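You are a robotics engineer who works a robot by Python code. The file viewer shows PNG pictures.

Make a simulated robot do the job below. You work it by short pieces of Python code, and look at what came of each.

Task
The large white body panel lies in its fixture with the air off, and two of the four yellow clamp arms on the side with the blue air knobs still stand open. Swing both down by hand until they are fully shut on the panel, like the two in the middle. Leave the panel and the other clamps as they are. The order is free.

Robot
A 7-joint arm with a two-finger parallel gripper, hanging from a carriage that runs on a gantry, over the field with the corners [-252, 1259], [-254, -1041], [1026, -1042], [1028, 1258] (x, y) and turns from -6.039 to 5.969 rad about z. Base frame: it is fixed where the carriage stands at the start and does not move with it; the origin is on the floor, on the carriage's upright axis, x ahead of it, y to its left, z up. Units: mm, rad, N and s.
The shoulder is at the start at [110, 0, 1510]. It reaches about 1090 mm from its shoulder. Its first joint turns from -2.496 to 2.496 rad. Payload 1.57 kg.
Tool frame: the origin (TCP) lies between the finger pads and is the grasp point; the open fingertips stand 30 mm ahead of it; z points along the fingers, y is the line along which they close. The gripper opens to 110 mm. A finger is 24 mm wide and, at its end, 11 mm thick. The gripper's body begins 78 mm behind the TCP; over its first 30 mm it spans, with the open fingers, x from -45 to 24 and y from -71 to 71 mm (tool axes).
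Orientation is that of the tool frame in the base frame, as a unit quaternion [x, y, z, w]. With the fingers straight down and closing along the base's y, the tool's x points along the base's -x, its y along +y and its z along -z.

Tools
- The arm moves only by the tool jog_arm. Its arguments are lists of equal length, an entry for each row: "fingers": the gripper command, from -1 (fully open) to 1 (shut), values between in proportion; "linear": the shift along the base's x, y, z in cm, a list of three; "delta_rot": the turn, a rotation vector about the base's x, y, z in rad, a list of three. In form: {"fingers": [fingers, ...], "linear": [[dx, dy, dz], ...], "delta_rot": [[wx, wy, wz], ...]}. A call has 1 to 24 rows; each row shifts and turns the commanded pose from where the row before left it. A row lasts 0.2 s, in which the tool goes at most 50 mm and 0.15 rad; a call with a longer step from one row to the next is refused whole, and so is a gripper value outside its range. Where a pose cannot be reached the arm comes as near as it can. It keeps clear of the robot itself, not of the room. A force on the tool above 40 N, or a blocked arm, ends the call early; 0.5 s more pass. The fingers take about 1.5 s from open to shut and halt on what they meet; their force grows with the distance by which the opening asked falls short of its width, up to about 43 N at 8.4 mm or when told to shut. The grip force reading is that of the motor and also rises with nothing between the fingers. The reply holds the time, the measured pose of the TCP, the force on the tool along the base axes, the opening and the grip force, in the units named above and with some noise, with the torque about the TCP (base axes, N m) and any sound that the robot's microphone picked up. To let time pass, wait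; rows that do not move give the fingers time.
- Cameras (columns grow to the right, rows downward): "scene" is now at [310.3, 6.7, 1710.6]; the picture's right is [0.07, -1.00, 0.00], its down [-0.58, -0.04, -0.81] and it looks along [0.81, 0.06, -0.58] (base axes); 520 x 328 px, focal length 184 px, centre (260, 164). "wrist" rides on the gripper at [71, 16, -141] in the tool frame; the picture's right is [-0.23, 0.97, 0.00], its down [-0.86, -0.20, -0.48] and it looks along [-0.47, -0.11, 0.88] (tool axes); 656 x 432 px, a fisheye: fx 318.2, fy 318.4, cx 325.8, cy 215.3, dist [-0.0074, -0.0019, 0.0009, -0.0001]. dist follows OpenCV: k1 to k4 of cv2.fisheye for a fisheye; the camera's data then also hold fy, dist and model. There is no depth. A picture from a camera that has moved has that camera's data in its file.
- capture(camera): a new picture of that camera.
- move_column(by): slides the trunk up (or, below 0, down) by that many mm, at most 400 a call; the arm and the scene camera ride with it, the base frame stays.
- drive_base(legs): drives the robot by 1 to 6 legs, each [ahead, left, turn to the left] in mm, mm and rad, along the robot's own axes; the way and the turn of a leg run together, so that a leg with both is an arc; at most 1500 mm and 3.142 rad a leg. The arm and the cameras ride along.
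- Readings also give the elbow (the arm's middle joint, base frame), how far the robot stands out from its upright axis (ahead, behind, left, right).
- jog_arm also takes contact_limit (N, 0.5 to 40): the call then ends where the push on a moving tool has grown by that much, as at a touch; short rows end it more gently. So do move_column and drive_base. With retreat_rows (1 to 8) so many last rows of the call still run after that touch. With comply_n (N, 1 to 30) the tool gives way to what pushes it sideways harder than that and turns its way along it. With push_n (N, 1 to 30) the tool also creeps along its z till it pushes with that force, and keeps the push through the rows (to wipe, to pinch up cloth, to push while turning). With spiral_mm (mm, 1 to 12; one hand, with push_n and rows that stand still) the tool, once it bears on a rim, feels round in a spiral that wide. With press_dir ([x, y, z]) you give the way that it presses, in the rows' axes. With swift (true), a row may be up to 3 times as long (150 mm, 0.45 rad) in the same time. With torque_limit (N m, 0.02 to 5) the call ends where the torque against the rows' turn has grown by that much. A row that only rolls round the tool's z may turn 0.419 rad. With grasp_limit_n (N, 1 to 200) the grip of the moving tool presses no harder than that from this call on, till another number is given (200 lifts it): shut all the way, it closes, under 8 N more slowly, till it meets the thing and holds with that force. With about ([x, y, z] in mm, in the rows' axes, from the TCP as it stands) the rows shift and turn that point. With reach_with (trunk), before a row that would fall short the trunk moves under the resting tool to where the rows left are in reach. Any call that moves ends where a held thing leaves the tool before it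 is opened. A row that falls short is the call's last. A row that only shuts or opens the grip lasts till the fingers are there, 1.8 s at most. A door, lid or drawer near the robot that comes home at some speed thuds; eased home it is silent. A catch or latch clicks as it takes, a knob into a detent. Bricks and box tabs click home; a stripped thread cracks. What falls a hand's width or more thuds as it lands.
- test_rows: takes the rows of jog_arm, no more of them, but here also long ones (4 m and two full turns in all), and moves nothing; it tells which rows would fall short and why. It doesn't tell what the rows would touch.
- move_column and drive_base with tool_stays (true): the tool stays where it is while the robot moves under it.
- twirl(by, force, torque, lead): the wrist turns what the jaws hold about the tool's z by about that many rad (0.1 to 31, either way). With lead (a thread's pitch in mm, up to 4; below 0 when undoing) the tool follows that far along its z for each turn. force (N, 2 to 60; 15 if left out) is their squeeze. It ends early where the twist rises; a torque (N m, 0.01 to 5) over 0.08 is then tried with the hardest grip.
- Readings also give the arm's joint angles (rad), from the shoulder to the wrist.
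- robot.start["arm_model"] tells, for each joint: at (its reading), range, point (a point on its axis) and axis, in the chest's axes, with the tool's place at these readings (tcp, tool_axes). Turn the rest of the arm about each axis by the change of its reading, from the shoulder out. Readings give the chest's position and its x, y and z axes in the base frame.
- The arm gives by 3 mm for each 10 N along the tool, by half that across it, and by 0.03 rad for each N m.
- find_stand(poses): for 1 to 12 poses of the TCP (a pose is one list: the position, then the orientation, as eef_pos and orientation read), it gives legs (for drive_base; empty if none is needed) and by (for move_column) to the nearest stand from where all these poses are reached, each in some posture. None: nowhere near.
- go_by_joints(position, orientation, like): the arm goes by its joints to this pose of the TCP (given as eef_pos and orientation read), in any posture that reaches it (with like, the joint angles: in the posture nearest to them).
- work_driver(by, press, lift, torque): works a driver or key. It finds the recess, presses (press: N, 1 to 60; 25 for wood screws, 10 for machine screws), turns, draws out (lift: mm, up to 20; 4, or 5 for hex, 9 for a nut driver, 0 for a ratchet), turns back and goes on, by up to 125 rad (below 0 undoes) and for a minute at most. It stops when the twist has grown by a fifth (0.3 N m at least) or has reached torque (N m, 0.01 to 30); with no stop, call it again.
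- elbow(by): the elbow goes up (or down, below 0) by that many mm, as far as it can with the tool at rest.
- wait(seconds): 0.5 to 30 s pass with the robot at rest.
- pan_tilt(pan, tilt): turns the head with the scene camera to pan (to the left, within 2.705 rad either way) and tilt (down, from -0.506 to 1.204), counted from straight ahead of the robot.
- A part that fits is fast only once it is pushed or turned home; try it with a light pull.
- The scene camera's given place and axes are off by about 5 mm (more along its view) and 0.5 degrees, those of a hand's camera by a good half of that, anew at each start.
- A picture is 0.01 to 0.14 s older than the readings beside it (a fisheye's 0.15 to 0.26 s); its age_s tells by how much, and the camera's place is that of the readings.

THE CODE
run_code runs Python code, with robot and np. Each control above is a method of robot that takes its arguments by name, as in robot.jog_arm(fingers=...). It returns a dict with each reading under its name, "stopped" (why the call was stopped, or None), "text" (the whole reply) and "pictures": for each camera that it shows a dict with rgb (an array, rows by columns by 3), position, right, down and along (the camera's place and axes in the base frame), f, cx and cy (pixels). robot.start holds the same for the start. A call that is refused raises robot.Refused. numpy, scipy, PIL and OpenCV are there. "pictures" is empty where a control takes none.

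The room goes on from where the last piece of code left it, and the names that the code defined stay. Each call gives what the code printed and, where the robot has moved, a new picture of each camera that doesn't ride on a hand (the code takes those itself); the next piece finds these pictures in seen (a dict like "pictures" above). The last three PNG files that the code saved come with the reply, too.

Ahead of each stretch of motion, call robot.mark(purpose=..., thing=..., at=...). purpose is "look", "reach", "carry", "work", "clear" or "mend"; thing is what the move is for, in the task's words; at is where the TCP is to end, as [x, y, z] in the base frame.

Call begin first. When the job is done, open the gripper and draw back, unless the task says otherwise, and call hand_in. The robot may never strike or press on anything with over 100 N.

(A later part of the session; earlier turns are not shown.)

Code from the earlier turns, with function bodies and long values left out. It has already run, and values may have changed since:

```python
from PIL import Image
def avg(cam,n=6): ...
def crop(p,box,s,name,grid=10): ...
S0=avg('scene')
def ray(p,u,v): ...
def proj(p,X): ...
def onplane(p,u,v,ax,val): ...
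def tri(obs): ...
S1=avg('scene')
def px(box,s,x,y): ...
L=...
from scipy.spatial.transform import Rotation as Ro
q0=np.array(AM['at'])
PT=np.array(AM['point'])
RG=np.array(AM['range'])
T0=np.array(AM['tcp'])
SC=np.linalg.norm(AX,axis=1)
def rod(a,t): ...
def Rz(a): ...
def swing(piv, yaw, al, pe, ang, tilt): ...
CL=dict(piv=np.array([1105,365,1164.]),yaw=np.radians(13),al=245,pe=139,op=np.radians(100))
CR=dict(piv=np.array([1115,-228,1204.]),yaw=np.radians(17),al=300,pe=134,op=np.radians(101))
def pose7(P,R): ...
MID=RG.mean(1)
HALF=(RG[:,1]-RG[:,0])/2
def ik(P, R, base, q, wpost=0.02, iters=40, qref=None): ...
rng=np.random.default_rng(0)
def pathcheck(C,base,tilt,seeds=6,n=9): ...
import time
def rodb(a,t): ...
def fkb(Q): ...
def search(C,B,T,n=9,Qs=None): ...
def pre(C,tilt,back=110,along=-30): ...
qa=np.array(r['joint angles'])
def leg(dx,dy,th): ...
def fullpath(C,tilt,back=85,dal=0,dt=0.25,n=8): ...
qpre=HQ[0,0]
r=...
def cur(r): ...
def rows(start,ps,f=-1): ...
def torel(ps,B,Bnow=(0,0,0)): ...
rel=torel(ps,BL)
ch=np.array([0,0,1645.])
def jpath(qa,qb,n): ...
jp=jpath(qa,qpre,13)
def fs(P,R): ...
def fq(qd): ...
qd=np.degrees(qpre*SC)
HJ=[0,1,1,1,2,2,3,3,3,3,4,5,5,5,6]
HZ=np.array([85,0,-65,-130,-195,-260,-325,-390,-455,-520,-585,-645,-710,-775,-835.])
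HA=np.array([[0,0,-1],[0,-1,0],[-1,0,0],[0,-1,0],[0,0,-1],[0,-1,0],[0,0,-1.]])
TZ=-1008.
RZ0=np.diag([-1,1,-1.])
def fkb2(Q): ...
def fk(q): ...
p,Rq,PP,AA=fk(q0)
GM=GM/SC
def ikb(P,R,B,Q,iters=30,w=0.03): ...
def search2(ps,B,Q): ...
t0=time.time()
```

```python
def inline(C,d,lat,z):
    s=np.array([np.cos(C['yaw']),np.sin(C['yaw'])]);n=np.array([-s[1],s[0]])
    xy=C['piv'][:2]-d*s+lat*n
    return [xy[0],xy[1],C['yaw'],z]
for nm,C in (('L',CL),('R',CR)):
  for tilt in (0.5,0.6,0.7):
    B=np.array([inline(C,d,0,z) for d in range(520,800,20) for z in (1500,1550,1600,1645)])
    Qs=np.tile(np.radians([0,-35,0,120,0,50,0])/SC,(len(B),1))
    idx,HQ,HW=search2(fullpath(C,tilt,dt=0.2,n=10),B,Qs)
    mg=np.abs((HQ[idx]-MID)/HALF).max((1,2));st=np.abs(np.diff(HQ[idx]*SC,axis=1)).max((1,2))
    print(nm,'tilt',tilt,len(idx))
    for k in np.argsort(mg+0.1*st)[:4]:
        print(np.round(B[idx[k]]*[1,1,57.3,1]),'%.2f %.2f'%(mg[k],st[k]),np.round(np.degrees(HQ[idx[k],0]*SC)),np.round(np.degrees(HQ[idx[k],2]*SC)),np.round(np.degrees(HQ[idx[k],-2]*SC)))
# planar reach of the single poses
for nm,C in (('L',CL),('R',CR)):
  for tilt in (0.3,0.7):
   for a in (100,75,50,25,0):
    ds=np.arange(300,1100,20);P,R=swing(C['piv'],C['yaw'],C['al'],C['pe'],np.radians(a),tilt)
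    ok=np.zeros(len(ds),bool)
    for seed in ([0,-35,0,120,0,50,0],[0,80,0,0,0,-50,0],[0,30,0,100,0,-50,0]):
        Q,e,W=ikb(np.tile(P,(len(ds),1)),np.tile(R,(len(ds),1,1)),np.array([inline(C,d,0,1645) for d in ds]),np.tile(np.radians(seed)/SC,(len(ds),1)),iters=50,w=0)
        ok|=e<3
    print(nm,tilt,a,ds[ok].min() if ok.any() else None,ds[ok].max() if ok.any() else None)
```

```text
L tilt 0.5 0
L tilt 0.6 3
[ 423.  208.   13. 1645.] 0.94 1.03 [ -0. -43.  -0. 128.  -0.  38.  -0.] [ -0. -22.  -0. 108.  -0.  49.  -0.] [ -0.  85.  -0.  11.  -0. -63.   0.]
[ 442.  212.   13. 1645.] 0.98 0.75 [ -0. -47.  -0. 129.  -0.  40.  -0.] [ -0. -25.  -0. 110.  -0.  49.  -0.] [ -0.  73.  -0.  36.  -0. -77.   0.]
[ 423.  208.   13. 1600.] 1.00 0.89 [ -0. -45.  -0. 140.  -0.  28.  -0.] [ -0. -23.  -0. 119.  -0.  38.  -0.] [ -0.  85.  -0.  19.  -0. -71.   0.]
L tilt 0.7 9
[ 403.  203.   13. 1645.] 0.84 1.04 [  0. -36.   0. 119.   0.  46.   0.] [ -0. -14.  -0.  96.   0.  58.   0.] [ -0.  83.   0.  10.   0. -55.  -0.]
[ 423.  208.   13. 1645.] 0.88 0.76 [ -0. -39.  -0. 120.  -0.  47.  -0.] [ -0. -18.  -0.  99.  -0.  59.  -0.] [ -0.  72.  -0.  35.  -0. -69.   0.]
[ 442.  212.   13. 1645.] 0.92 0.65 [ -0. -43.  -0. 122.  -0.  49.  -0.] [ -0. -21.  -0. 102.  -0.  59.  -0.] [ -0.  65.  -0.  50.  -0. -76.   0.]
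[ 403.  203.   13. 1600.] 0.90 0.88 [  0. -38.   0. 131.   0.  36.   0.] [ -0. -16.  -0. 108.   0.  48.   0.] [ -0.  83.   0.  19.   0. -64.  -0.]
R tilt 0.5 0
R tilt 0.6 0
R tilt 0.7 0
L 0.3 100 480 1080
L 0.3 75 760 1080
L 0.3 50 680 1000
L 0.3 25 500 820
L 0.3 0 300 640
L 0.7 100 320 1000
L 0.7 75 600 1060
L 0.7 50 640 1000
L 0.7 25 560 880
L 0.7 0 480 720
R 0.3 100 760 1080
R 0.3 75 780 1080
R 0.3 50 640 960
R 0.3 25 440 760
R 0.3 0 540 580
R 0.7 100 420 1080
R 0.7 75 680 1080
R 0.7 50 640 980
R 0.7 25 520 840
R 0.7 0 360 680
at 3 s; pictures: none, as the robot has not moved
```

```python
t0=time.time();res={}
for nm,C,al in (('L',CL,225),('R',CR,240),('R',CR,290)):
    C=dict(C,al=al);tilt=0.68
    N=7000
    dl=np.c_[rng.uniform(450,760,N),rng.uniform(-450,450,N)]
    B=np.array([inline(C,d,l,1650) for d,l in dl])
    Qs=np.radians([0,-20,0,105,0,60,0])/SC+rng.normal(0,1,(N,7))*np.radians([40,15,40,15,30,15,40])/SC
    idx,HQ,HW=search2(fullpath(C,tilt,dt=0.2,n=10),B,np.clip(Qs,RG[:,0],RG[:,1]))
    mg=np.abs((HQ[idx]-MID)/HALF).max((1,2));st=np.abs(np.diff(HQ[idx]*SC,axis=1)).max((1,2))
    print(nm,al,len(idx),time.time()-t0);res[nm,al]=(B[idx],HQ[idx],HW[idx],mg,st)
    for lo in range(-450,450,100):
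      m=(dl[idx,1]>lo)&(dl[idx,1]<lo+100)
      for k in np.where(m)[0][np.argsort((mg+0.2*st)[m])[:1]]:
        print(m.sum(),np.round(dl[idx[k]]),np.round(B[idx[k],:2]),'%.2f %.2f'%(mg[k],st[k]),*[np.round(np.degrees(HQ[idx[k],i]*SC)).astype(int) for i in (0,6,-2)])
```

```text
L 225 2892 15.537553787231445
397 [ 545. -404.] [ 664. -151.] 0.87 0.44 [-64   8 -39  53  12 101 -72] [ -46   16  -57   96   48   43 -115] [ -14   67  -39   39  139   83 -138]
374 [ 542. -350.] [656. -98.] 0.94 0.40 [-83   2 -24  73  28  98 -79] [ -52   11  -53  113   59   37 -126] [ -10   56  -44   59  133   87 -150]
363 [ 700. -182.] [464.  30.] 0.78 0.67 [-26 -28 -43 100 -23  61 -20] [-18   8 -53 119 -40 -22 -19] [ -3  78 -18  21 -17 -65  22]
260 [ 710. -139.] [445.  70.] 0.78 0.69 [-27 -29 -31 106 -10  55 -22] [-14   7 -48 123 -26 -28 -26] [  0  78 -17  22 -14 -64  18]
209 [724.  46.] [389. 247.] 0.81 0.72 [ 22 -33   0 112 -22  52  27] [  1   6  44 127   3 -38  42] [ -8  78  16  21   9 -62  -9]
262 [713. 136.] [379. 337.] 0.77 0.71 [ 29 -28  27 106   3  55  26] [ 12   7  51 122  23 -27  32] [  1  79  16  19  13 -62 -17]
307 [700. 186.] [382. 388.] 0.78 0.68 [ 24 -28  45  99  26  62  19] [ 18   9  53 119  42 -22  16] [  4  78  17  20  17 -64 -22]
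327 [599. 349.] [443. 570.] 0.91 0.51 [ 87   2  10  78 -43  95  81] [ 45  16  42 108 -76  39 132] [   9   71   35   33 -145   77  142]
393 [553. 408.] [475. 638.] 0.86 0.45 [ 66   9  36  54 -16 100  73] [ 45  17  55  94 -50  44 115] [  14   70   38   34 -141   81  136]
R 240 2419 29.460424184799194
387 [ 532. -421.] [ 729. -786.] 0.87 0.44 [-56   4 -52  55  -4  97 -73] [ -48   22  -58   96   50   46 -122] [ -16   73  -37   36  142   85 -136]
300 [ 568. -346.] [ 673. -725.] 0.95 0.48 [-81  -1 -26  88  25  86 -83] [ -47   17  -58  114   65   33 -139] [  -9   67  -39   46  142   86 -147]
292 [ 683. -203.] [ 521. -621.] 0.81 0.65 [-42 -26 -49 110 -19  56 -32] [-23  14 -57 124 -49 -26 -18] [ -6  81 -17  22 -17 -69  23]
189 [ 693. -150.] [ 496. -574.] 0.85 0.64 [-43 -29 -32 118   1  50 -38] [-18  12 -56 129 -32 -32 -32] [  0  79 -19  25 -15 -70  18]
142 [715. -38.] [ 443. -474.] 0.89 0.71 [-18 -37  -2 126  18  43 -26] [ -3  11 -39 134  -9 -47 -34] [  7  82 -14  20  -7 -65   7]
206 [701. 148.] [ 402. -291.] 0.84 0.70 [ 38 -29  37 118  10  49  29] [ 18  13  50 128  33 -34  26] [  3  82  14  19  13 -66 -18]
245 [690. 191.] [ 400. -247.] 0.80 0.68 [ 43 -26  43 112  12  54  34] [ 21  14  57 124  44 -27  22] [  6  82  15  19  15 -67 -22]
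302 [598. 342.] [443. -75.] 0.94 0.54 [ 97  -1  -4  91 -55  95  95] [ 52  21  25 116 -96  51 146] [  10   75   31   33 -149   79  144]
356 [527. 424.] [487.  24.] 0.87 0.43 [57  6 51 53  2 98 74] [ 49  23  57  96 -50  47 122] [  17   72   37   36 -142   85  136]
R 290 1143 42.98055052757263
177 [ 474. -437.] [ 790. -784.] 0.87 0.45 [-67  10 -54  56  -2 100 -85] [ -55   28  -56   99   53   51 -129] [ -19   74  -35   34  143   84 -134]
237 [ 551. -346.] [ 690. -720.] 0.95 0.56 [-85  -1 -33  97  19  80 -88] [ -46   22  -61  116   70   33 -149] [ -11   77  -31   29  150   78 -142]
86 [ 632. -201.] [ 569. -605.] 0.92 0.66 [-72 -26 -49 126  -1  57 -59] [-31  18 -55 134 -52 -35 -20] [ -5  80 -17  23 -17 -69  23]
31 [ 645. -149.] [ 542. -559.] 0.98 0.66 [-70 -33 -49 133  -1  54 -52] [-25  16 -53 139 -38 -41 -31] [  0  80 -18  24 -14 -69  18]
9 [670.  46.] [ 461. -380.] 1.00 0.85 [ 40 -46  31 142   1  40  26] [  9  14  22 142  14 -58  15] [ -1  84   7  15   5 -62  -7]
29 [649. 148.] [ 451. -277.] 0.97 0.70 [ 68 -33  48 133   2  52  50] [ 24  16  53 138  37 -41  30] [  2  82  15  20  13 -66 -18]
75 [632. 204.] [ 451. -218.] 0.93 0.66 [ 72 -25  50 125   2  58  58] [ 31  18  55 134  53 -35  19] [  6  81  17  22  17 -69 -23]
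266 [452. 340.] [583. -35.] 0.99 0.33 [115   5   8  92 -39 104 111] [ 69  19  45 131 -70  47 150] [  14   52   46   72 -128   95  157]
233 [469. 443.] [537.  59.] 0.87 0.45 [ 68  12  53  53   0 102  86] [ 55  29  55  97 -53  53 128] [  20   74   35   33 -143   85  133]
at 3 s; pictures: none, as the robot has not moved
```

```python
crop(S1,(20,235,170,328),8,'a.png')
print(proj(S1,[431,439,1361]),proj(S1,[501.7,423.7,1219.7]),proj(S1,[501.7,423.7,1298]))
TILT=0.65
CL.update(al=230,pe=147);CR.update(al=240,pe=142)
for lat,d in ((-182,690),(186,690)):
    B=np.array([inline(CL,d,lat,1645)])
    ps=fullpath(CL,TILT,back=85,dt=0.2,n=10)
    sg=np.sign(lat)
    idx,HQ,HW=search2(ps,B,np.radians([[26*sg,-28,44*sg,100,24*sg,61,20*sg]])/SC)
    print(B,idx);print(np.round(np.degrees(HQ[0]*SC)))
    print(np.round(HW[0][:,[3,7,10,13]].reshape(len(ps),-1)))
    rel=torel(ps,B[0])
    print(rel[0][0],robot.find_stand(poses=[pose7(*p_) for p_ in rel[:12]])['text'])
    print(robot.test_rows(**rows(cur(r),rel))['text'])
    jp=jpath(qa,HQ[0,0],10);print(np.round([p for p,_ in jp]))
    print(robot.test_rows(**rows(cur(r),jp+rel[1:]))['text'])
```

```text
[ 89.6 314.8] [135.7 302.6] [125.4 292.8]
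[[ 473.6   32.4    0.2 1645. ]] [0]
[[-36. -29. -45. 105. -17.  58. -28.]
 [-27. -22. -34.  98. -14.  60. -25.]
 [-20. -13. -27.  88. -12.  65. -22.]
 [-24. -14. -35. 107. -14.  38. -24.]
 [-27. -10. -43. 120. -17.  14. -29.]
 [-26.  -2. -53. 127. -23.  -7. -34.]
 [-22.   9. -56. 126. -42. -27. -21.]
 [-17.  21. -50. 119. -49. -47. -12.]
 [ -9.  32. -46. 105. -49. -62.  -5.]
 [ -2.  44. -43.  86. -45. -73.   4.]
 [  4.  58. -37.  61. -34. -77.  14.]
 [ -4.  79. -17.  22. -16. -68.  21.]
 [  9.  66. -45.  60. -33. -95.  14.]]
[[ 559.   33. 1520.  424.   47. 1319.  501.  171. 1211.  659.  262. 1214.]
 [ 562.   42. 1518.  459.   72. 1294.  554.  188. 1189.  714.  275. 1203.]
 [ 568.   49. 1516.  504.   94. 1277.  612.  204. 1173.  771.  288. 1194.]
 [ 568.   48. 1516.  493.  103. 1288.  616.  218. 1220.  783.  291. 1261.]
 [ 572.   50. 1516.  501.  129. 1299.  635.  242. 1269.  808.  296. 1323.]
 [ 579.   56. 1515.  522.  172. 1319.  666.  273. 1323.  844.  305. 1380.]
 [ 589.   63. 1515.  566.  206. 1333.  713.  296. 1368.  890.  315. 1428.]
 [ 601.   69. 1517.  629.  224. 1340.  773.  308. 1400.  945.  328. 1466.]
 [ 614.   71. 1520.  695.  228. 1357.  837.  313. 1430. 1006.  342. 1493.]
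 [ 627.   69. 1525.  762.  217. 1384.  905.  310. 1457. 1071.  357. 1506.]
 [ 642.   67. 1533.  828.  196. 1427.  975.  300. 1486. 1137.  372. 1507.]
 [ 658.   80. 1548.  884.  198. 1507. 1045.  304. 1528. 1201.  387. 1494.]
 [ 650.   62. 1538.  846.  192. 1467.  981.  297. 1551. 1133.  372. 1576.]]
[ 421.6  182.  1350.2] legs: [[75.0, 0.0, 0.0]]
by: 0.0
every row is in reach
[[ 512.  488. 1198.]
 [ 526.  534. 1187.]
 [ 541.  557. 1185.]
 [ 557.  554. 1189.]
 [ 567.  526. 1197.]
 [ 569.  477. 1211.]
 [ 557.  412. 1233.]
 [ 529.  337. 1264.]
 [ 483.  258. 1304.]
 [ 422.  182. 1350.]]
every row is in reach
[[ 390.8  391.     0.2 1645. ]] [0]
[[ 36. -29.  45. 105.  16.  59.  29.]
 [ 27. -21.  34.  97.  14.  60.  25.]
 [ 20. -13.  27.  87.  12.  65.  23.]
 [ 25. -13.  35. 106.  14.  39.  25.]
 [ 27.  -9.  43. 119.  16.  14.  30.]
 [ 26.  -1.  54. 126.  23.  -7.  35.]
 [ 22.   9.  57. 125.  43. -26.  21.]
 [ 17.  21.  51. 118.  50. -47.  11.]
 [  9.  32.  47. 105.  50. -62.   4.]
 [  2.  44.  43.  86.  45. -73.  -5.]
 [ -3.  59.  36.  60.  34. -77. -15.]
 [  4.  80.  17.  21.  16. -68. -21.]
 [ -8.  67.  44.  59.  33. -94. -15.]]
[[ 469.  428. 1519.  354.  356. 1319.  477.  276. 1211.  659.  262. 1214.]
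 [ 475.  422. 1517.  397.  349. 1294.  533.  284. 1189.  714.  275. 1203.]
 [ 484.  418. 1516.  447.  349. 1277.  591.  295. 1173.  771.  288. 1194.]
 [ 483.  419. 1516.  441.  335. 1288.  601.  283. 1220.  783.  291. 1261.]
 [ 488.  418. 1515.  458.  315. 1299.  628.  271. 1270.  808.  296. 1323.]
 [ 496.  416. 1515.  496.  285. 1321.  669.  256. 1325.  844.  305. 1380.]
 [ 508.  414. 1515.  550.  274. 1335.  721.  256. 1370.  890.  315. 1428.]
 [ 521.  414. 1517.  614.  286. 1341.  781.  272. 1401.  945.  328. 1466.]
 [ 533.  418. 1521.  676.  312. 1358.  841.  296. 1430. 1006.  342. 1493.]
 [ 545.  425. 1525.  731.  351. 1385.  901.  329. 1458. 1071.  357. 1506.]
 [ 558.  433. 1533.  782.  398. 1428.  960.  367. 1487. 1137.  372. 1507.]
 [ 578.  428. 1548.  833.  420. 1509. 1025.  394. 1529. 1201.  387. 1494.]
 [ 563.  441. 1538.  796.  410. 1468.  963.  373. 1552. 1133.  372. 1576.]]
[ 421.6 -186.  1350.2] legs: [[75.0, 0.0, 0.0]]
by: 0.0
would fall short: row 1, 2, 3, 4, 5, 6, 7, 8, 9, 10, 11 (row 1: joint 3, 4 at its end (1 is at the shoulder); short by 450.0 mm and 1.571 rad; another posture of the arm reaches the last pose; with reach_with the robot looks for a place from which the rows are in reach)
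[[ 599.  379. 1153.]
 [ 685.  290. 1095.]
 [ 741.  165. 1053.]
 [ 758.   24. 1037.]
 [ 736. -109. 1052.]
 [ 687. -210. 1095.]
 [ 623. -265. 1157.]
 [ 556. -273. 1226.]
 [ 489. -242. 1292.]
 [ 422. -186. 1350.]]
every row is in reach
at 3 s; pictures: scene, a.png
```

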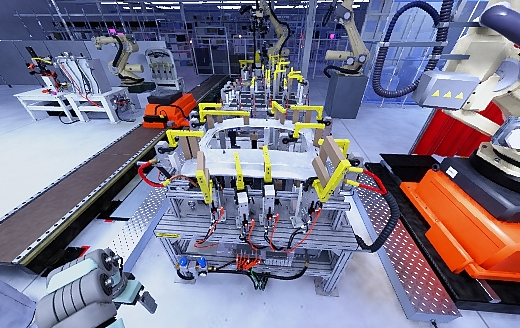

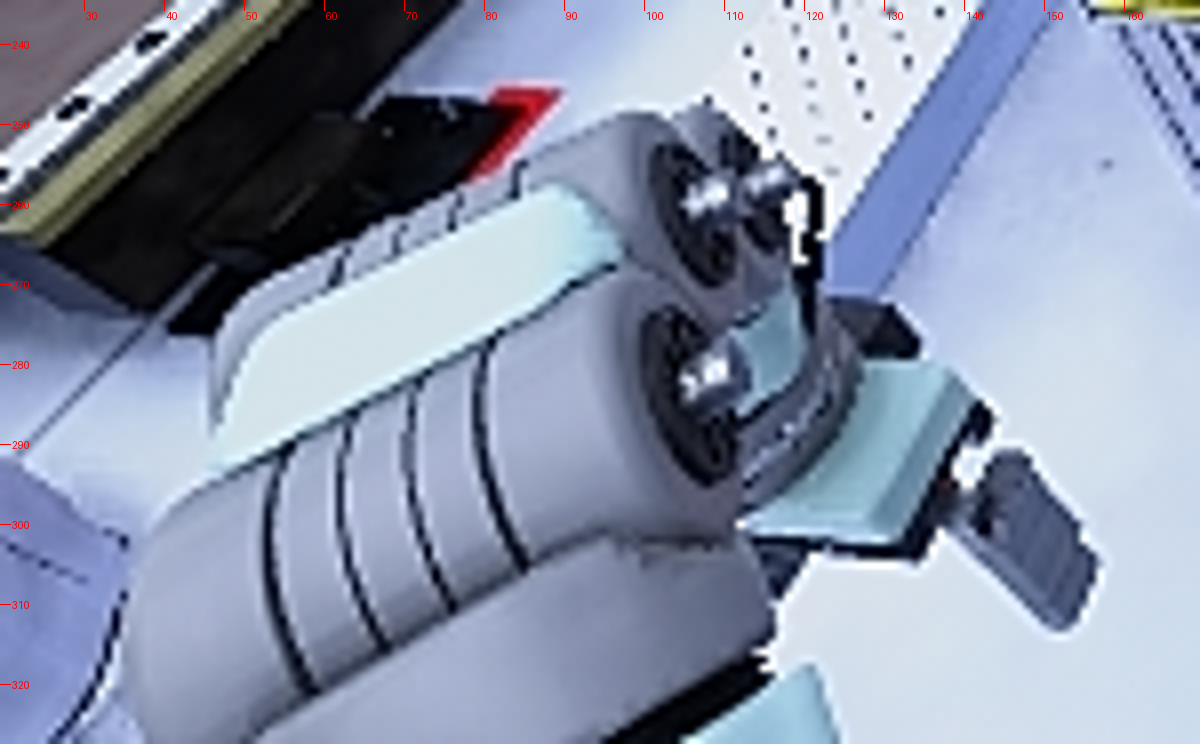

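```python
from scipy.spatial.transform import Slerp
BL=np.array(inline(CL,690,-182,1645))
ps=fullpath(CL,TILT,back=85,dt=0.2,n=10);rel=torel(ps,BL)
def interp(a,b,ts):
    sl=Slerp([0,1],Ro.from_matrix([a[1],b[1]]))
    return [(a[0]+(b[0]-a[0])*t,sl(t).as_matrix()) for t in ts]
way=interp(cur(r),rel[0],np.linspace(0,1,18)[1:])
print(robot.test_rows(**rows(cur(r),way))['text'])
robot.mark(purpose="reach",thing="left open yellow clamp arm",at=[float(v) for v in rel[0][0]])
r=robot.jog_arm(**rows(cur(r),way[:12]));print(r['text'])
W1=avg('wrist',3)
Image.fromarray(W1['rgb']).resize((1312,864),Image.BICUBIC).save('w.png')
```

```text
every row is in reach
time: 6.1
eef_pos: [443.7, 252.6, 1311.6]
orientation: [0.0, 0.714, -0.001, 0.7]
wrist_force: [-0.1, -0.2, 0.7]
torque: [0.04, 0.0, -0.01]
width: 110.0
grip_force: 0.1
joint angles: [-1.41, -0.079, -0.23, 0.578, -1.822, -0.377, 1.084]
elbow: [49.7, 92.7, 1235.6]
joints allow a turn about the tool's z of: [1.92, -4.538]
trunk travel left (down, up): [-583.0, 12.0]
robot x, y, heading: [-0.3, -1.3, -0.002]
stands out: [475.0, 140.0, 323.0, 130.0]
chest position: [-0.5, 1.0, 1646.2]
chest axes: [[1.0, 0.0, 0.0], [0.0, 1.0, 0.0], [0.0, 0.0, 1.0]]
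head pan, tilt: [0.073, 0.623]
at 6 s; pictures: scene, w.png
```

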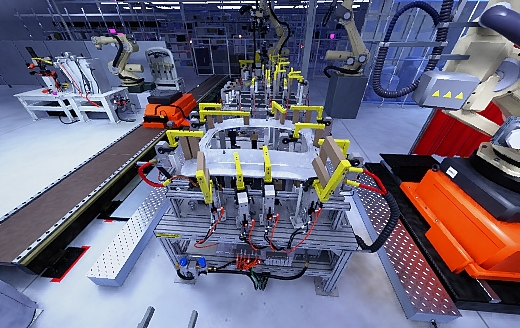

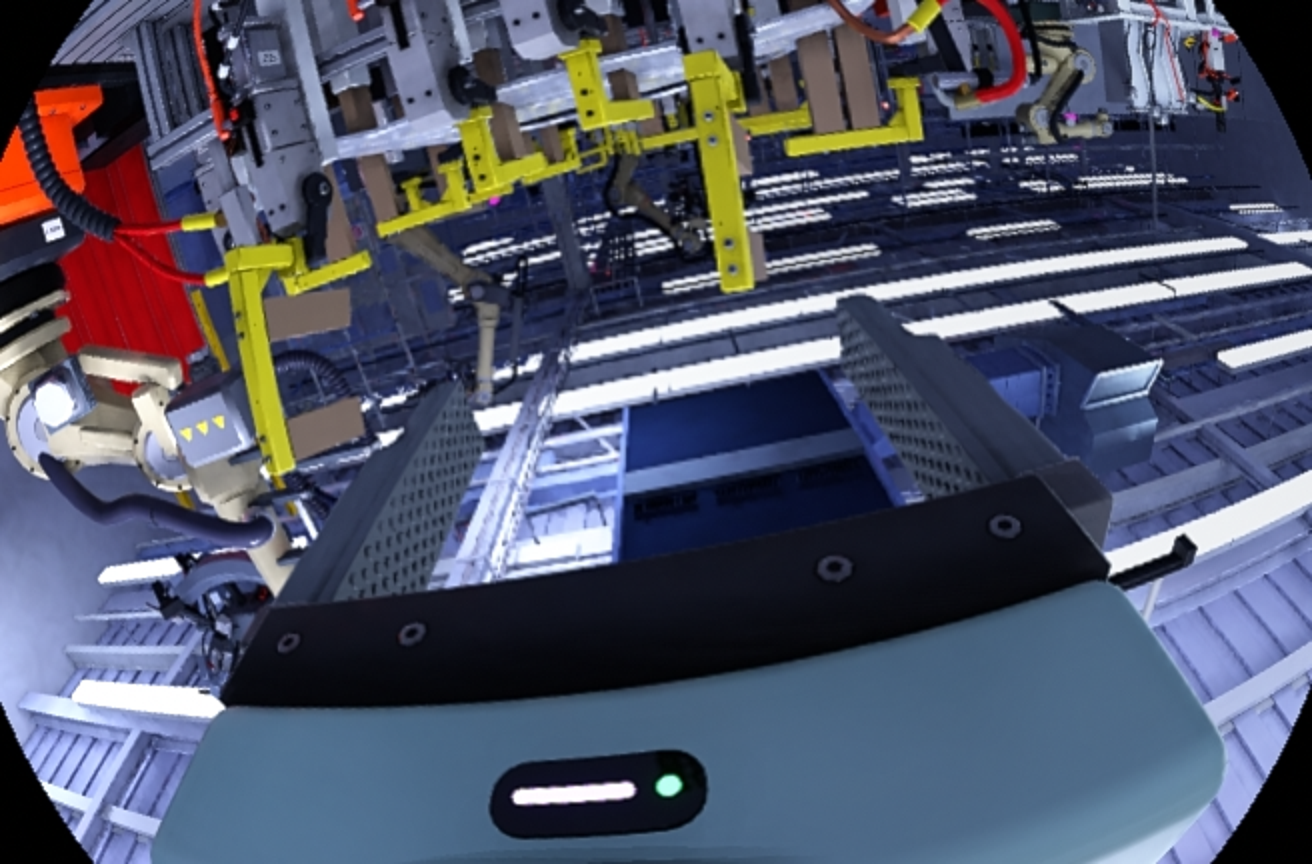

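```python
crop(W1,(320,0,420,155),8,'a.png');crop(W1,(90,60,210,250),7,'b.png')
print(W1['position'])
```

```text
[ 303.6  269.4 1244.6]
at 6 s; pictures: a.png, b.png
```

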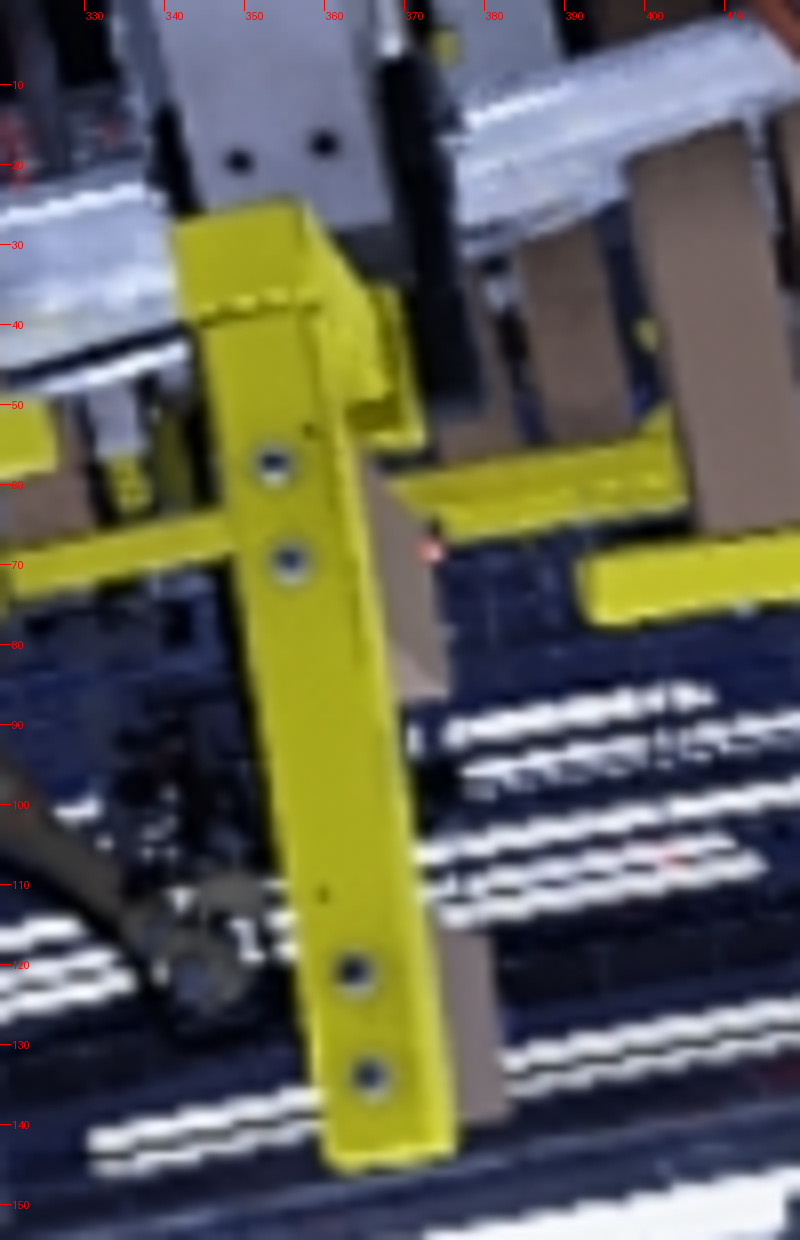

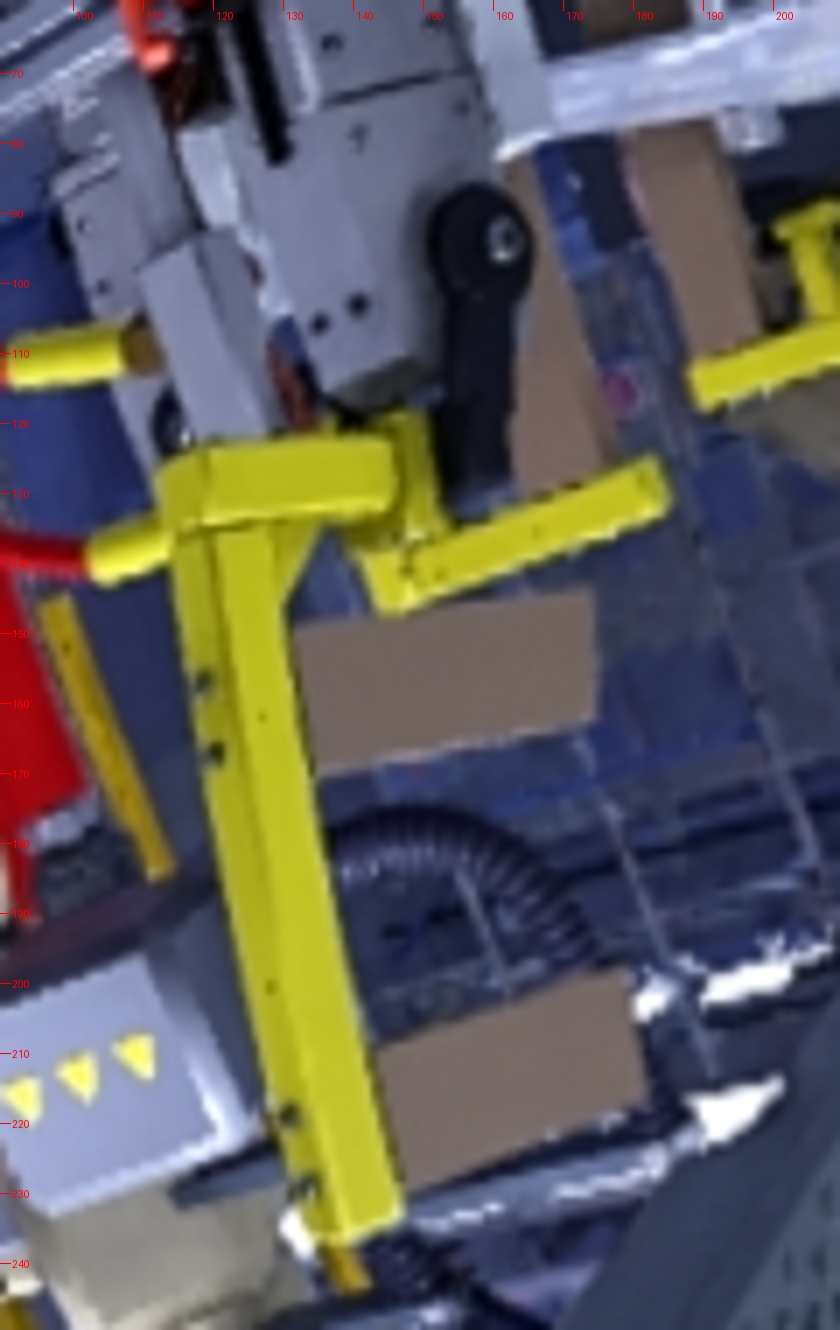

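```python
OBS={}
for k,(a,b) in L.items(): OBS['L'+k]=[(S0,*px((135,85),9,*a)),(S1,*px((145,125),9,*b))]
for k,(a,b) in R.items() if isinstance(R,dict) else []: pass
RR={'b1':((762,408),(685,537)),'b2':((730,468),(662,570)),'b3':((583,720),(560,727)),'b4':((560,762),(540,752)),
'tipFL':((706,310),(640,450)),'tipFR':((785,308),(700,447)),'tipNR':((823,352),(728,497)),'brL':((530,120),(505,237)),'brR':((585,118),(555,235)),
'pivot':((268,765),(312,697)),'botL':((455,872),(460,828)),'botR':((515,870),(510,826)),'hole':((362,807),(383,741))}
for k,(a,b) in RR.items(): OBS['R'+k]=[(S0,*px((280,70),9,*a)),(S1,*px((270,110),9,*b))]
for k,a in {'Lb1':(370,1076),'Lb2':(353,971),'Lb3':(290,560),'Lb4':(273,463),'LtipFL':(458,1155),'LbotL':(303,203),'LbotR':(172,220)}.items(): OBS[k].append((W1,*px((320,0),8,*a)))
for k,a in {'Rb1':(303,1188),'Rb2':(289,1116),'Rb3':(215,752),'Rb4':(203,683),'RtipFL':(403,1222),'RbrL':(648,1102),'Rpivot':(506,237),'RbotL':(208,446),'RbotR':(160,465),'Rhole':(358,305)}.items(): OBS[k].append((W1,*px((90,60),7,*a)))
for k,o in OBS.items():
    if len(o)>2: print(k,*tri(o))
```

```text
Lb1 [ 916.7  317.  1400.2] [array([0.9, 0.6]), array([0.7, 0. ]), array([3.3, 1.1])]
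Lb2 [ 924.4  319.  1374.9] [array([1. , 0.4]), array([0.7, 0.1]), array([3.5, 1. ])]
Lb3 [ 950.1  325.9 1272.2] [array([0.8, 0.4]), array([0.5, 0.1]), array([3. , 0.8])]
Lb4 [ 954.9  327.1 1247.4] [array([0.7, 0.8]), array([ 0.5, -0.2]), array([2.8, 1. ])]
LtipFL [ 937.3  337.7 1430.5] [array([1. , 0.1]), array([0.9, 0.4]), array([3.5, 0.9])]
LbotL [ 972.1  350.7 1180.8] [array([0.8, 0.5]), array([ 0.3, -0. ]), array([2.6, 0.8])]
LbotR [ 979.2  317.8 1178. ] [array([0.4, 0.6]), array([ 0.5, -0.1]), array([2.5, 0.7])]
Rb1 [ 919.  -294.4 1485. ] [array([0.5, 1.3]), array([0.8, 0. ]), array([2.3, 0.1])]
Rb2 [ 927.7 -293.4 1459.2] [array([0.3, 1. ]), array([0.7, 0.1]), array([1.9, 0.1])]
Rb3 [ 962.  -283.9 1327.3] [array([0.4, 0.7]), array([0.4, 0. ]), array([1.5, 0. ])]
Rb4 [ 967.7 -281.2 1302.3] [array([0.2, 0.5]), array([0.5, 0.2]), array([ 1.6, -0. ])]
RtipFL [ 938.8 -272.6 1515.7] [array([0.7, 0.8]), array([0.8, 0.3]), array([ 2.3, -0. ])]
RbrL [1080.1 -237.9 1548.9] [array([0.3, 1.2]), array([0.9, 0. ]), array([2.2, 0.3])]
Rpivot [1133.6 -192.4 1187.9] [array([0.4, 0.8]), array([-0.3, -0.5]), array([0.3, 0.3])]
RbotL [ 987.6 -256.7 1222.8] [array([0.3, 0.7]), array([ 0.2, -0.1]), array([1.2, 0.1])]
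RbotR [ 993.4 -286.8 1221.1] [array([0.1, 0.8]), array([ 0.3, -0.2]), array([1.1, 0.2])]
Rhole [1085.4 -235.  1193.6] [array([0.2, 0.7]), array([0.5, 0. ]), array([1.9, 0.2])]
at 6 s; pictures: none, as the robot has not moved
```

```python
def leg(dx,dy,th):
    if abs(th)<1e-6:return [float(dx),float(dy),0.]
    V=np.array([[np.sin(th),-(1-np.cos(th))],[1-np.cos(th),np.sin(th)]])/th
    a=np.linalg.solve(V,[dx,dy]);return [float(a[0]),float(a[1]),float(th)]
def legto(r,B):
    x,y,hh=r['robot x, y, heading'];d=Rz(-hh)[:2,:2]@(np.array(B[:2])-[x,y]);return leg(d[0],d[1],B[2]-hh)
r=robot.jog_arm(**rows(cur(r),way[12:]));print(r['text'])
print(robot.test_rows(**rows(cur(r),rel[1:]))['text'])
print(ps[0][0],legto(r,BL))
```

```text
time: 7.6
eef_pos: [421.9, 182.1, 1351.2]
orientation: [0.0, 0.457, 0.001, 0.889]
wrist_force: [-0.5, -0.4, 0.5]
torque: [0.04, -0.04, 0.0]
width: 110.0
grip_force: 0.1
joint angles: [-1.477, -0.154, 0.119, 0.478, -1.977, -0.545, 1.684]
elbow: [154.9, -32.7, 1189.1]
joints allow a turn about the tool's z of: [1.396, -5.236]
trunk travel left (down, up): [-583.0, 12.0]
robot x, y, heading: [-0.3, -1.3, -0.002]
stands out: [453.0, 140.0, 252.0, 184.0]
chest position: [-0.5, 1.0, 1645.9]
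chest axes: [[1.0, 0.0, 0.0], [0.0, 1.0, 0.0], [0.0, 0.0, 1.0]]
head pan, tilt: [0.073, 0.623]
every row is in reach
[ 843.5  304.6 1350.2] [475.75749182682154, -19.686674787797887, 0.22889280275926285]
at 8 s; pictures: scene
```

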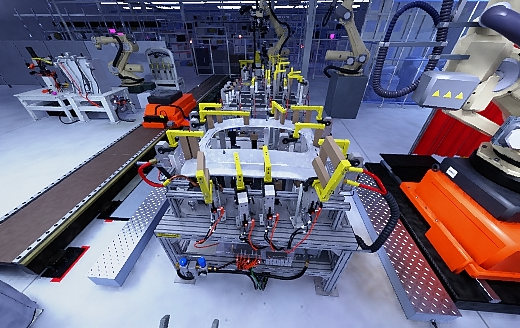

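```python
robot.mark(purpose="reach",thing="left open yellow clamp arm",at=[float(v) for v in ps[0][0]])
r=robot.drive_base(legs=[legto(r,BL)]);print(r['text'])
robot.mark(purpose="look",thing="left open yellow clamp arm",at=r['eef_pos'])
r=robot.pan_tilt(pan=0.0,tilt=1.05)
S2=avg('scene');W2=avg('wrist',3)
print({k:v for k,v in S2.items() if k!='rgb'})
Image.fromarray(S2['rgb']).resize((1560,984),Image.BICUBIC).save('s.png')
Image.fromarray(W2['rgb']).resize((1312,864),Image.BICUBIC).save('w.png')
```

```text
time: 10.3
eef_pos: [833.2, 322.7, 1351.3]
orientation: [-0.058, 0.453, 0.114, 0.882]
wrist_force: [0.2, -0.6, 0.1]
torque: [0.01, -0.02, -0.02]
width: 110.0
grip_force: 0.0
joint angles: [-1.475, -0.154, 0.12, 0.478, -1.974, -0.545, 1.686]
elbow: [629.0, 47.1, 1188.5]
trunk travel left (down, up): [-584.0, 11.0]
robot x, y, heading: [471.9, 42.2, 0.259]
stands out: [454.0, 140.0, 252.0, 184.0]
chest position: [471.6, 40.6, 1644.8]
chest axes: [[0.9676, 0.2527, 0.0004], [-0.2527, 0.9676, 0.0], [-0.0003, -0.0001, 1.0]]
head pan, tilt: [0.073, 0.623]
{'position': array([ 749.1,  113.3, 1896.8]), 'right': array([ 0.3, -1. ,  0. ]), 'down': array([-0.8, -0.2, -0.5]), 'along': array([ 0.5,  0.1, -0.9]), 'f': 183.9, 'cx': 260.0, 'cy': 164.0, 'age_s': 0.05}
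at 12 s; pictures: scene, s.png, w.png
```

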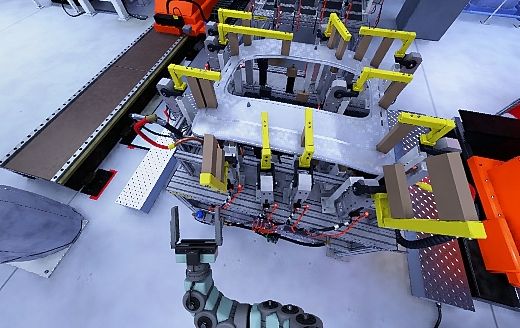

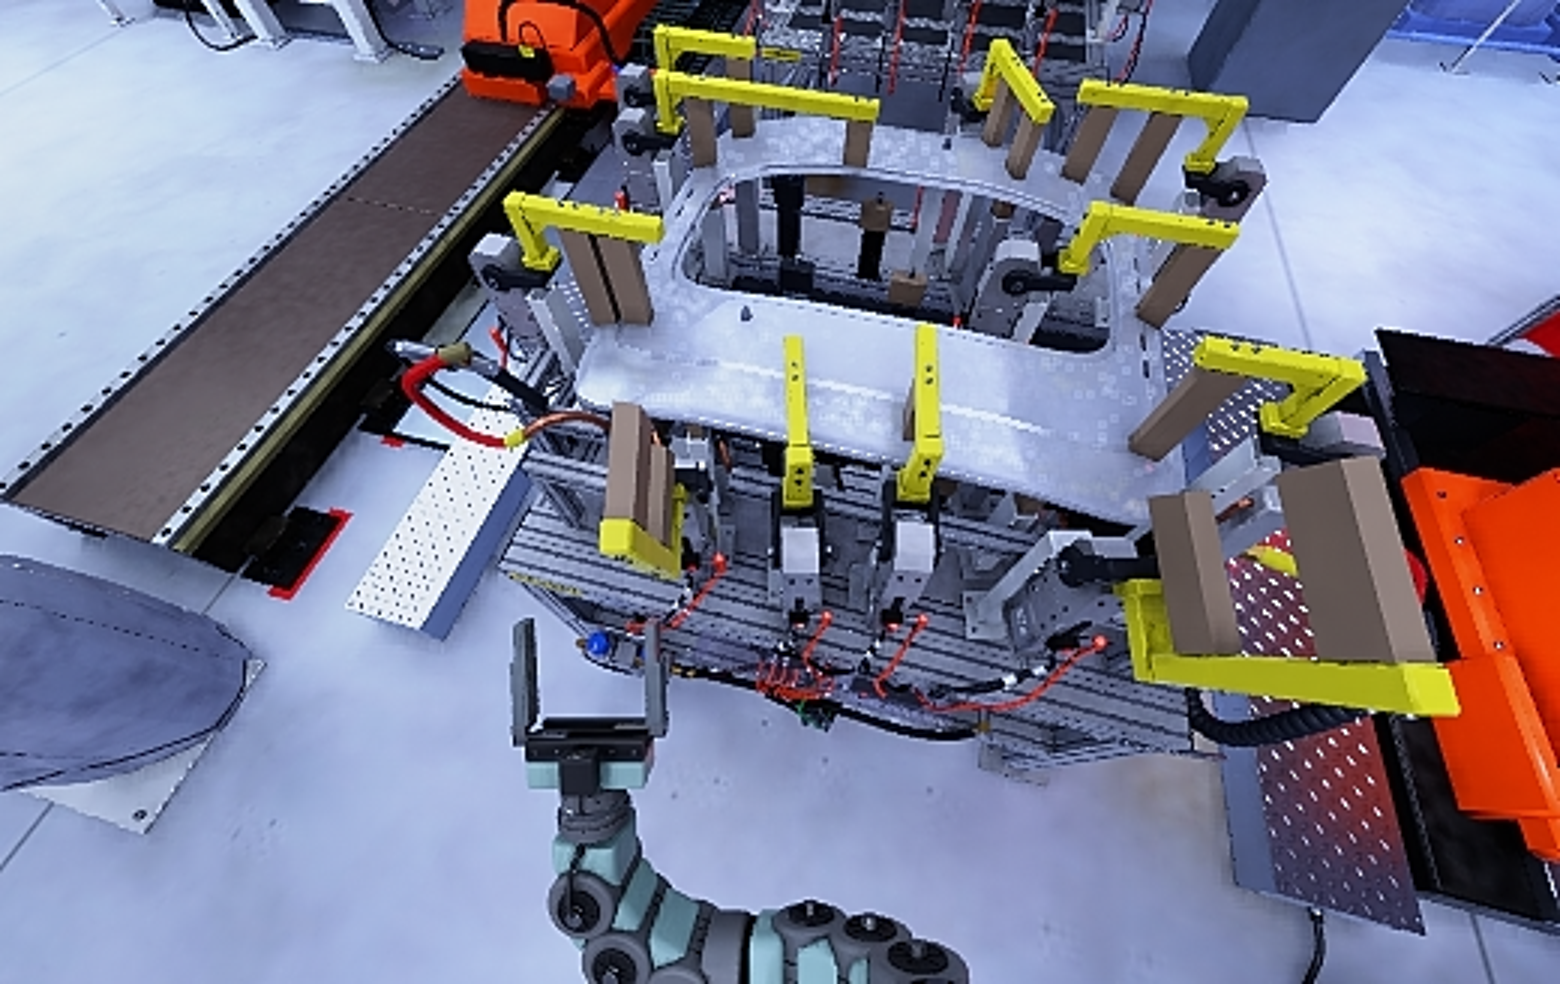

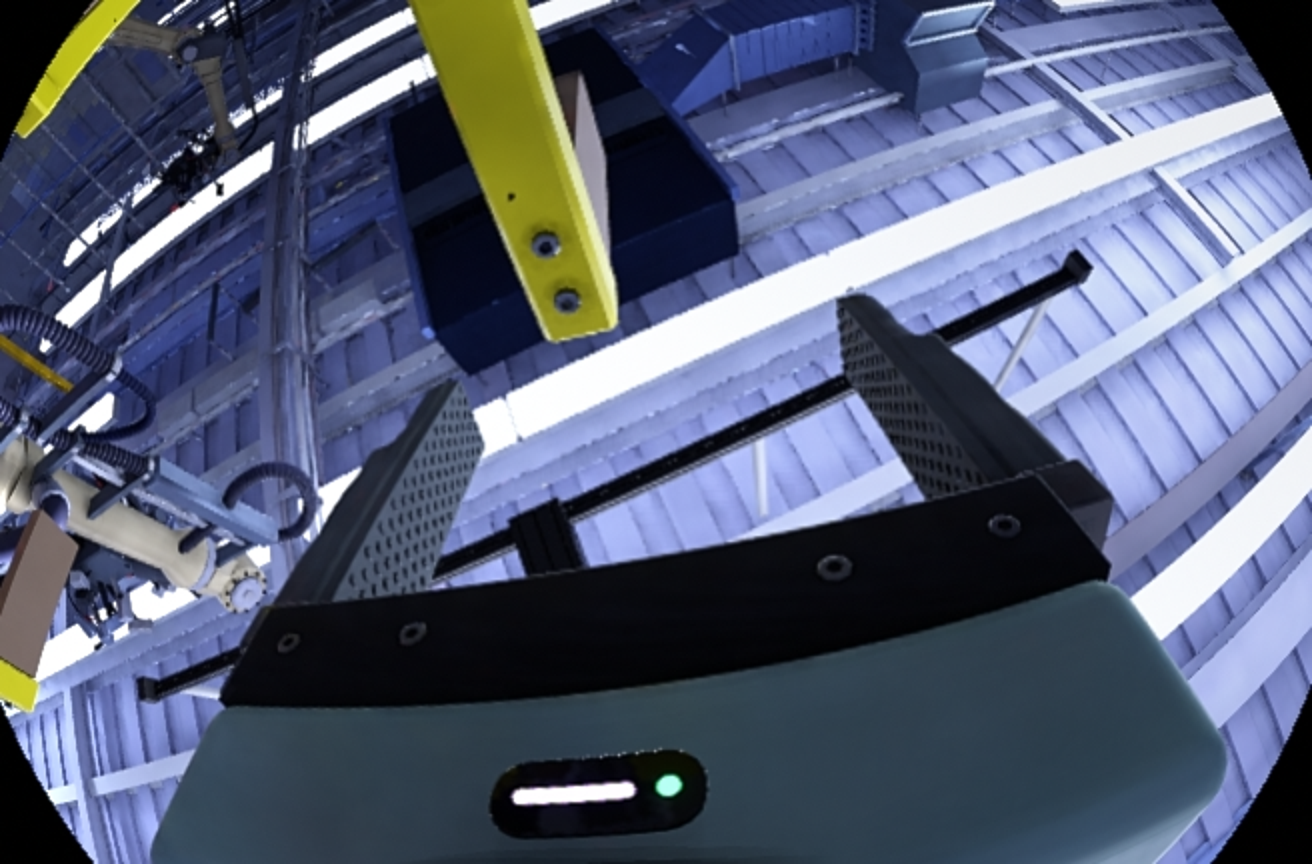

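```python
crop(S2,(190,120,260,200),14,'a.png');crop(S2,(335,140,495,250),9,'b.png');crop(W2,(190,0,330,185),6,'c.png')
```

```text
at 12 s; pictures: a.png, b.png, c.png
```

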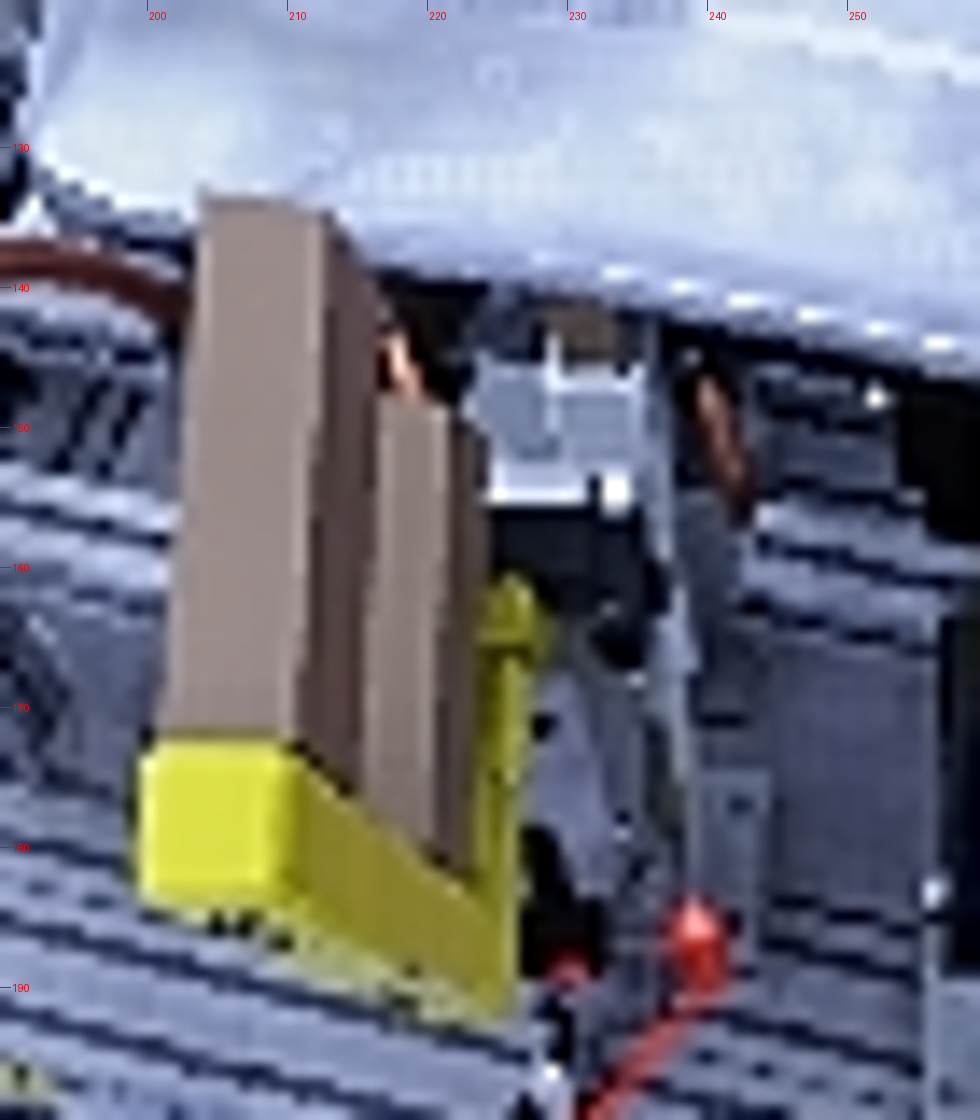

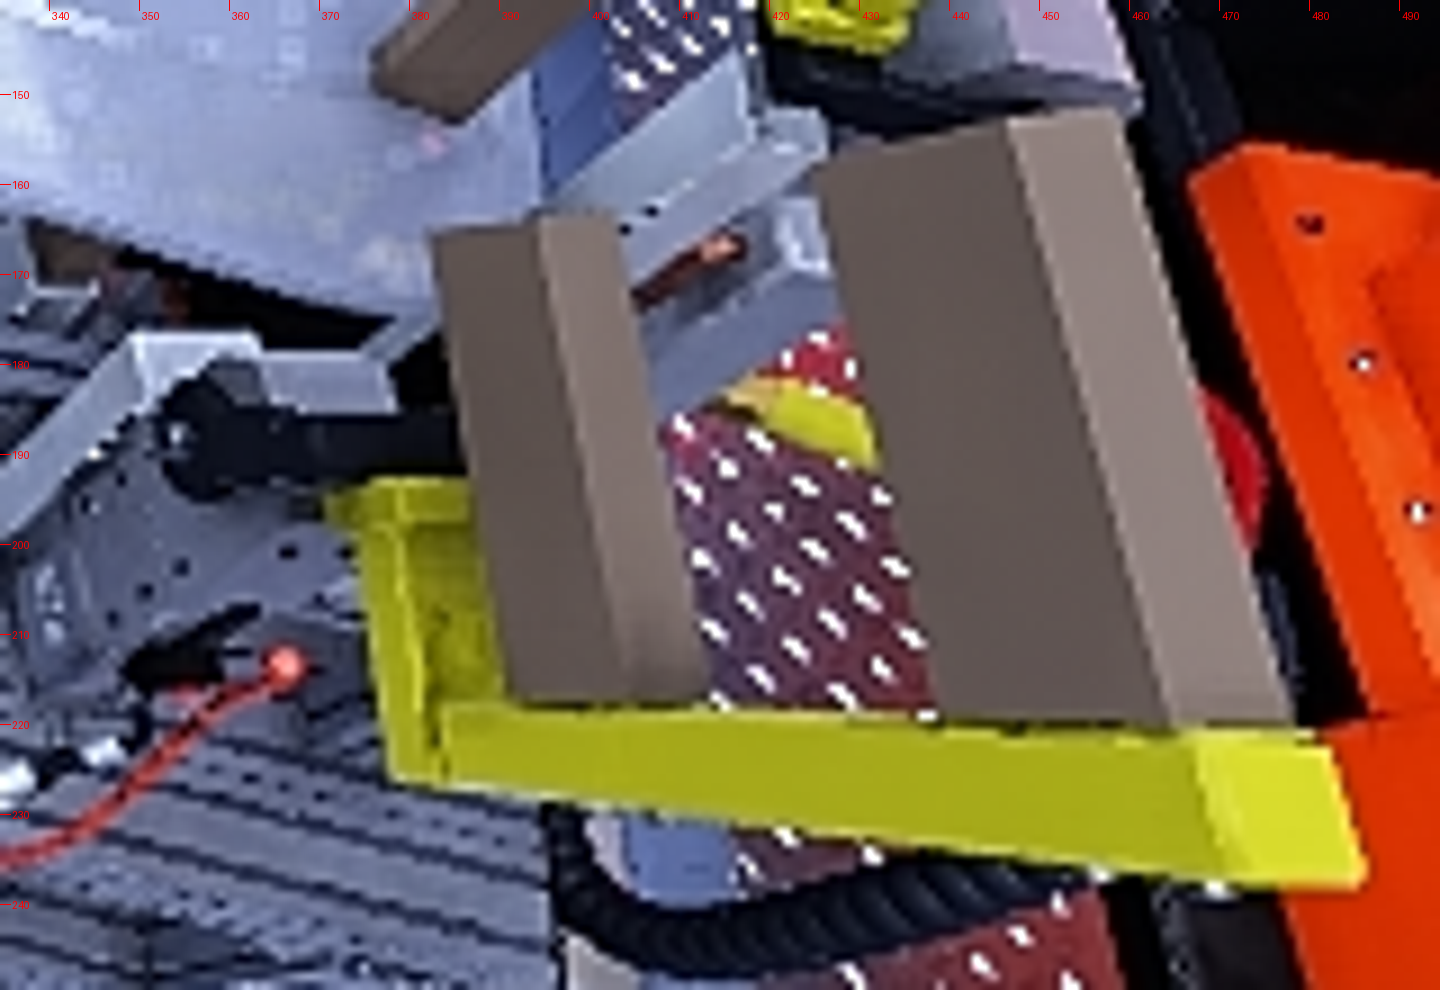

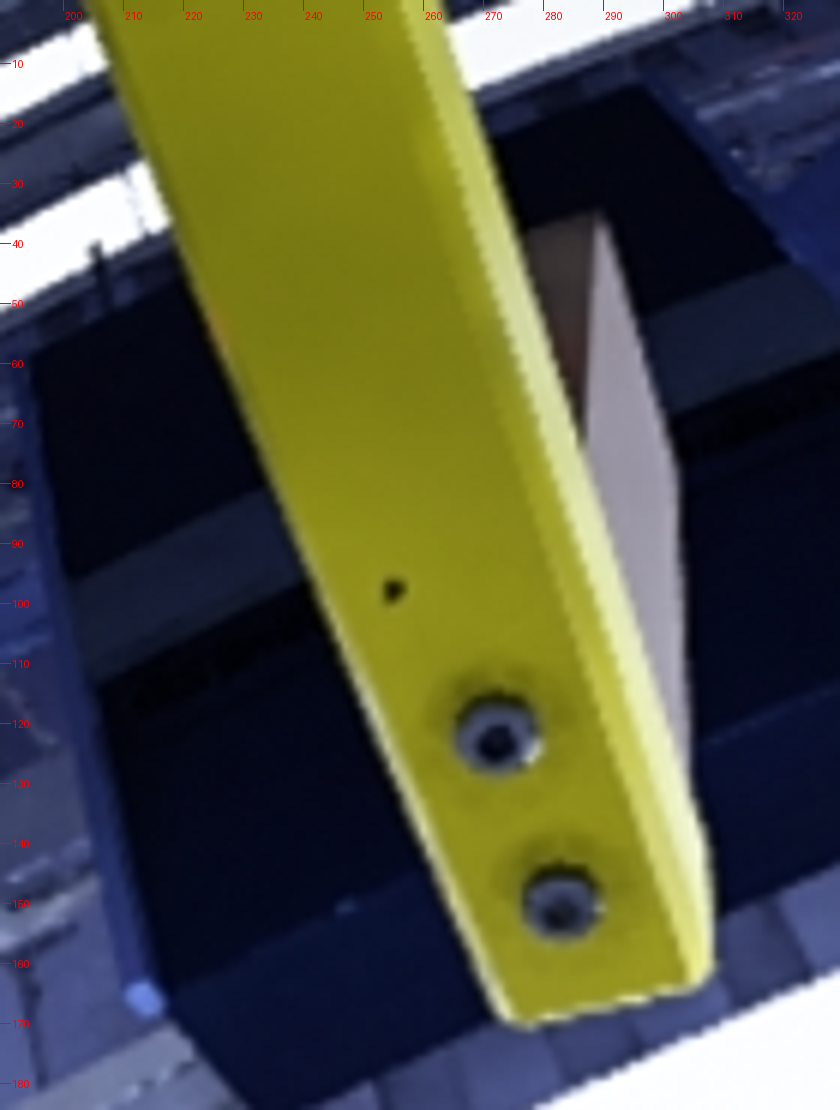

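```python
crop(S2,(245,100,325,220),11,'a.png');crop(W1,(175,0,345,110),8,'b.png');crop(S2,(160,195,235,275),12,'c.png')
```

```text
at 12 s; pictures: a.png, b.png, c.png
```

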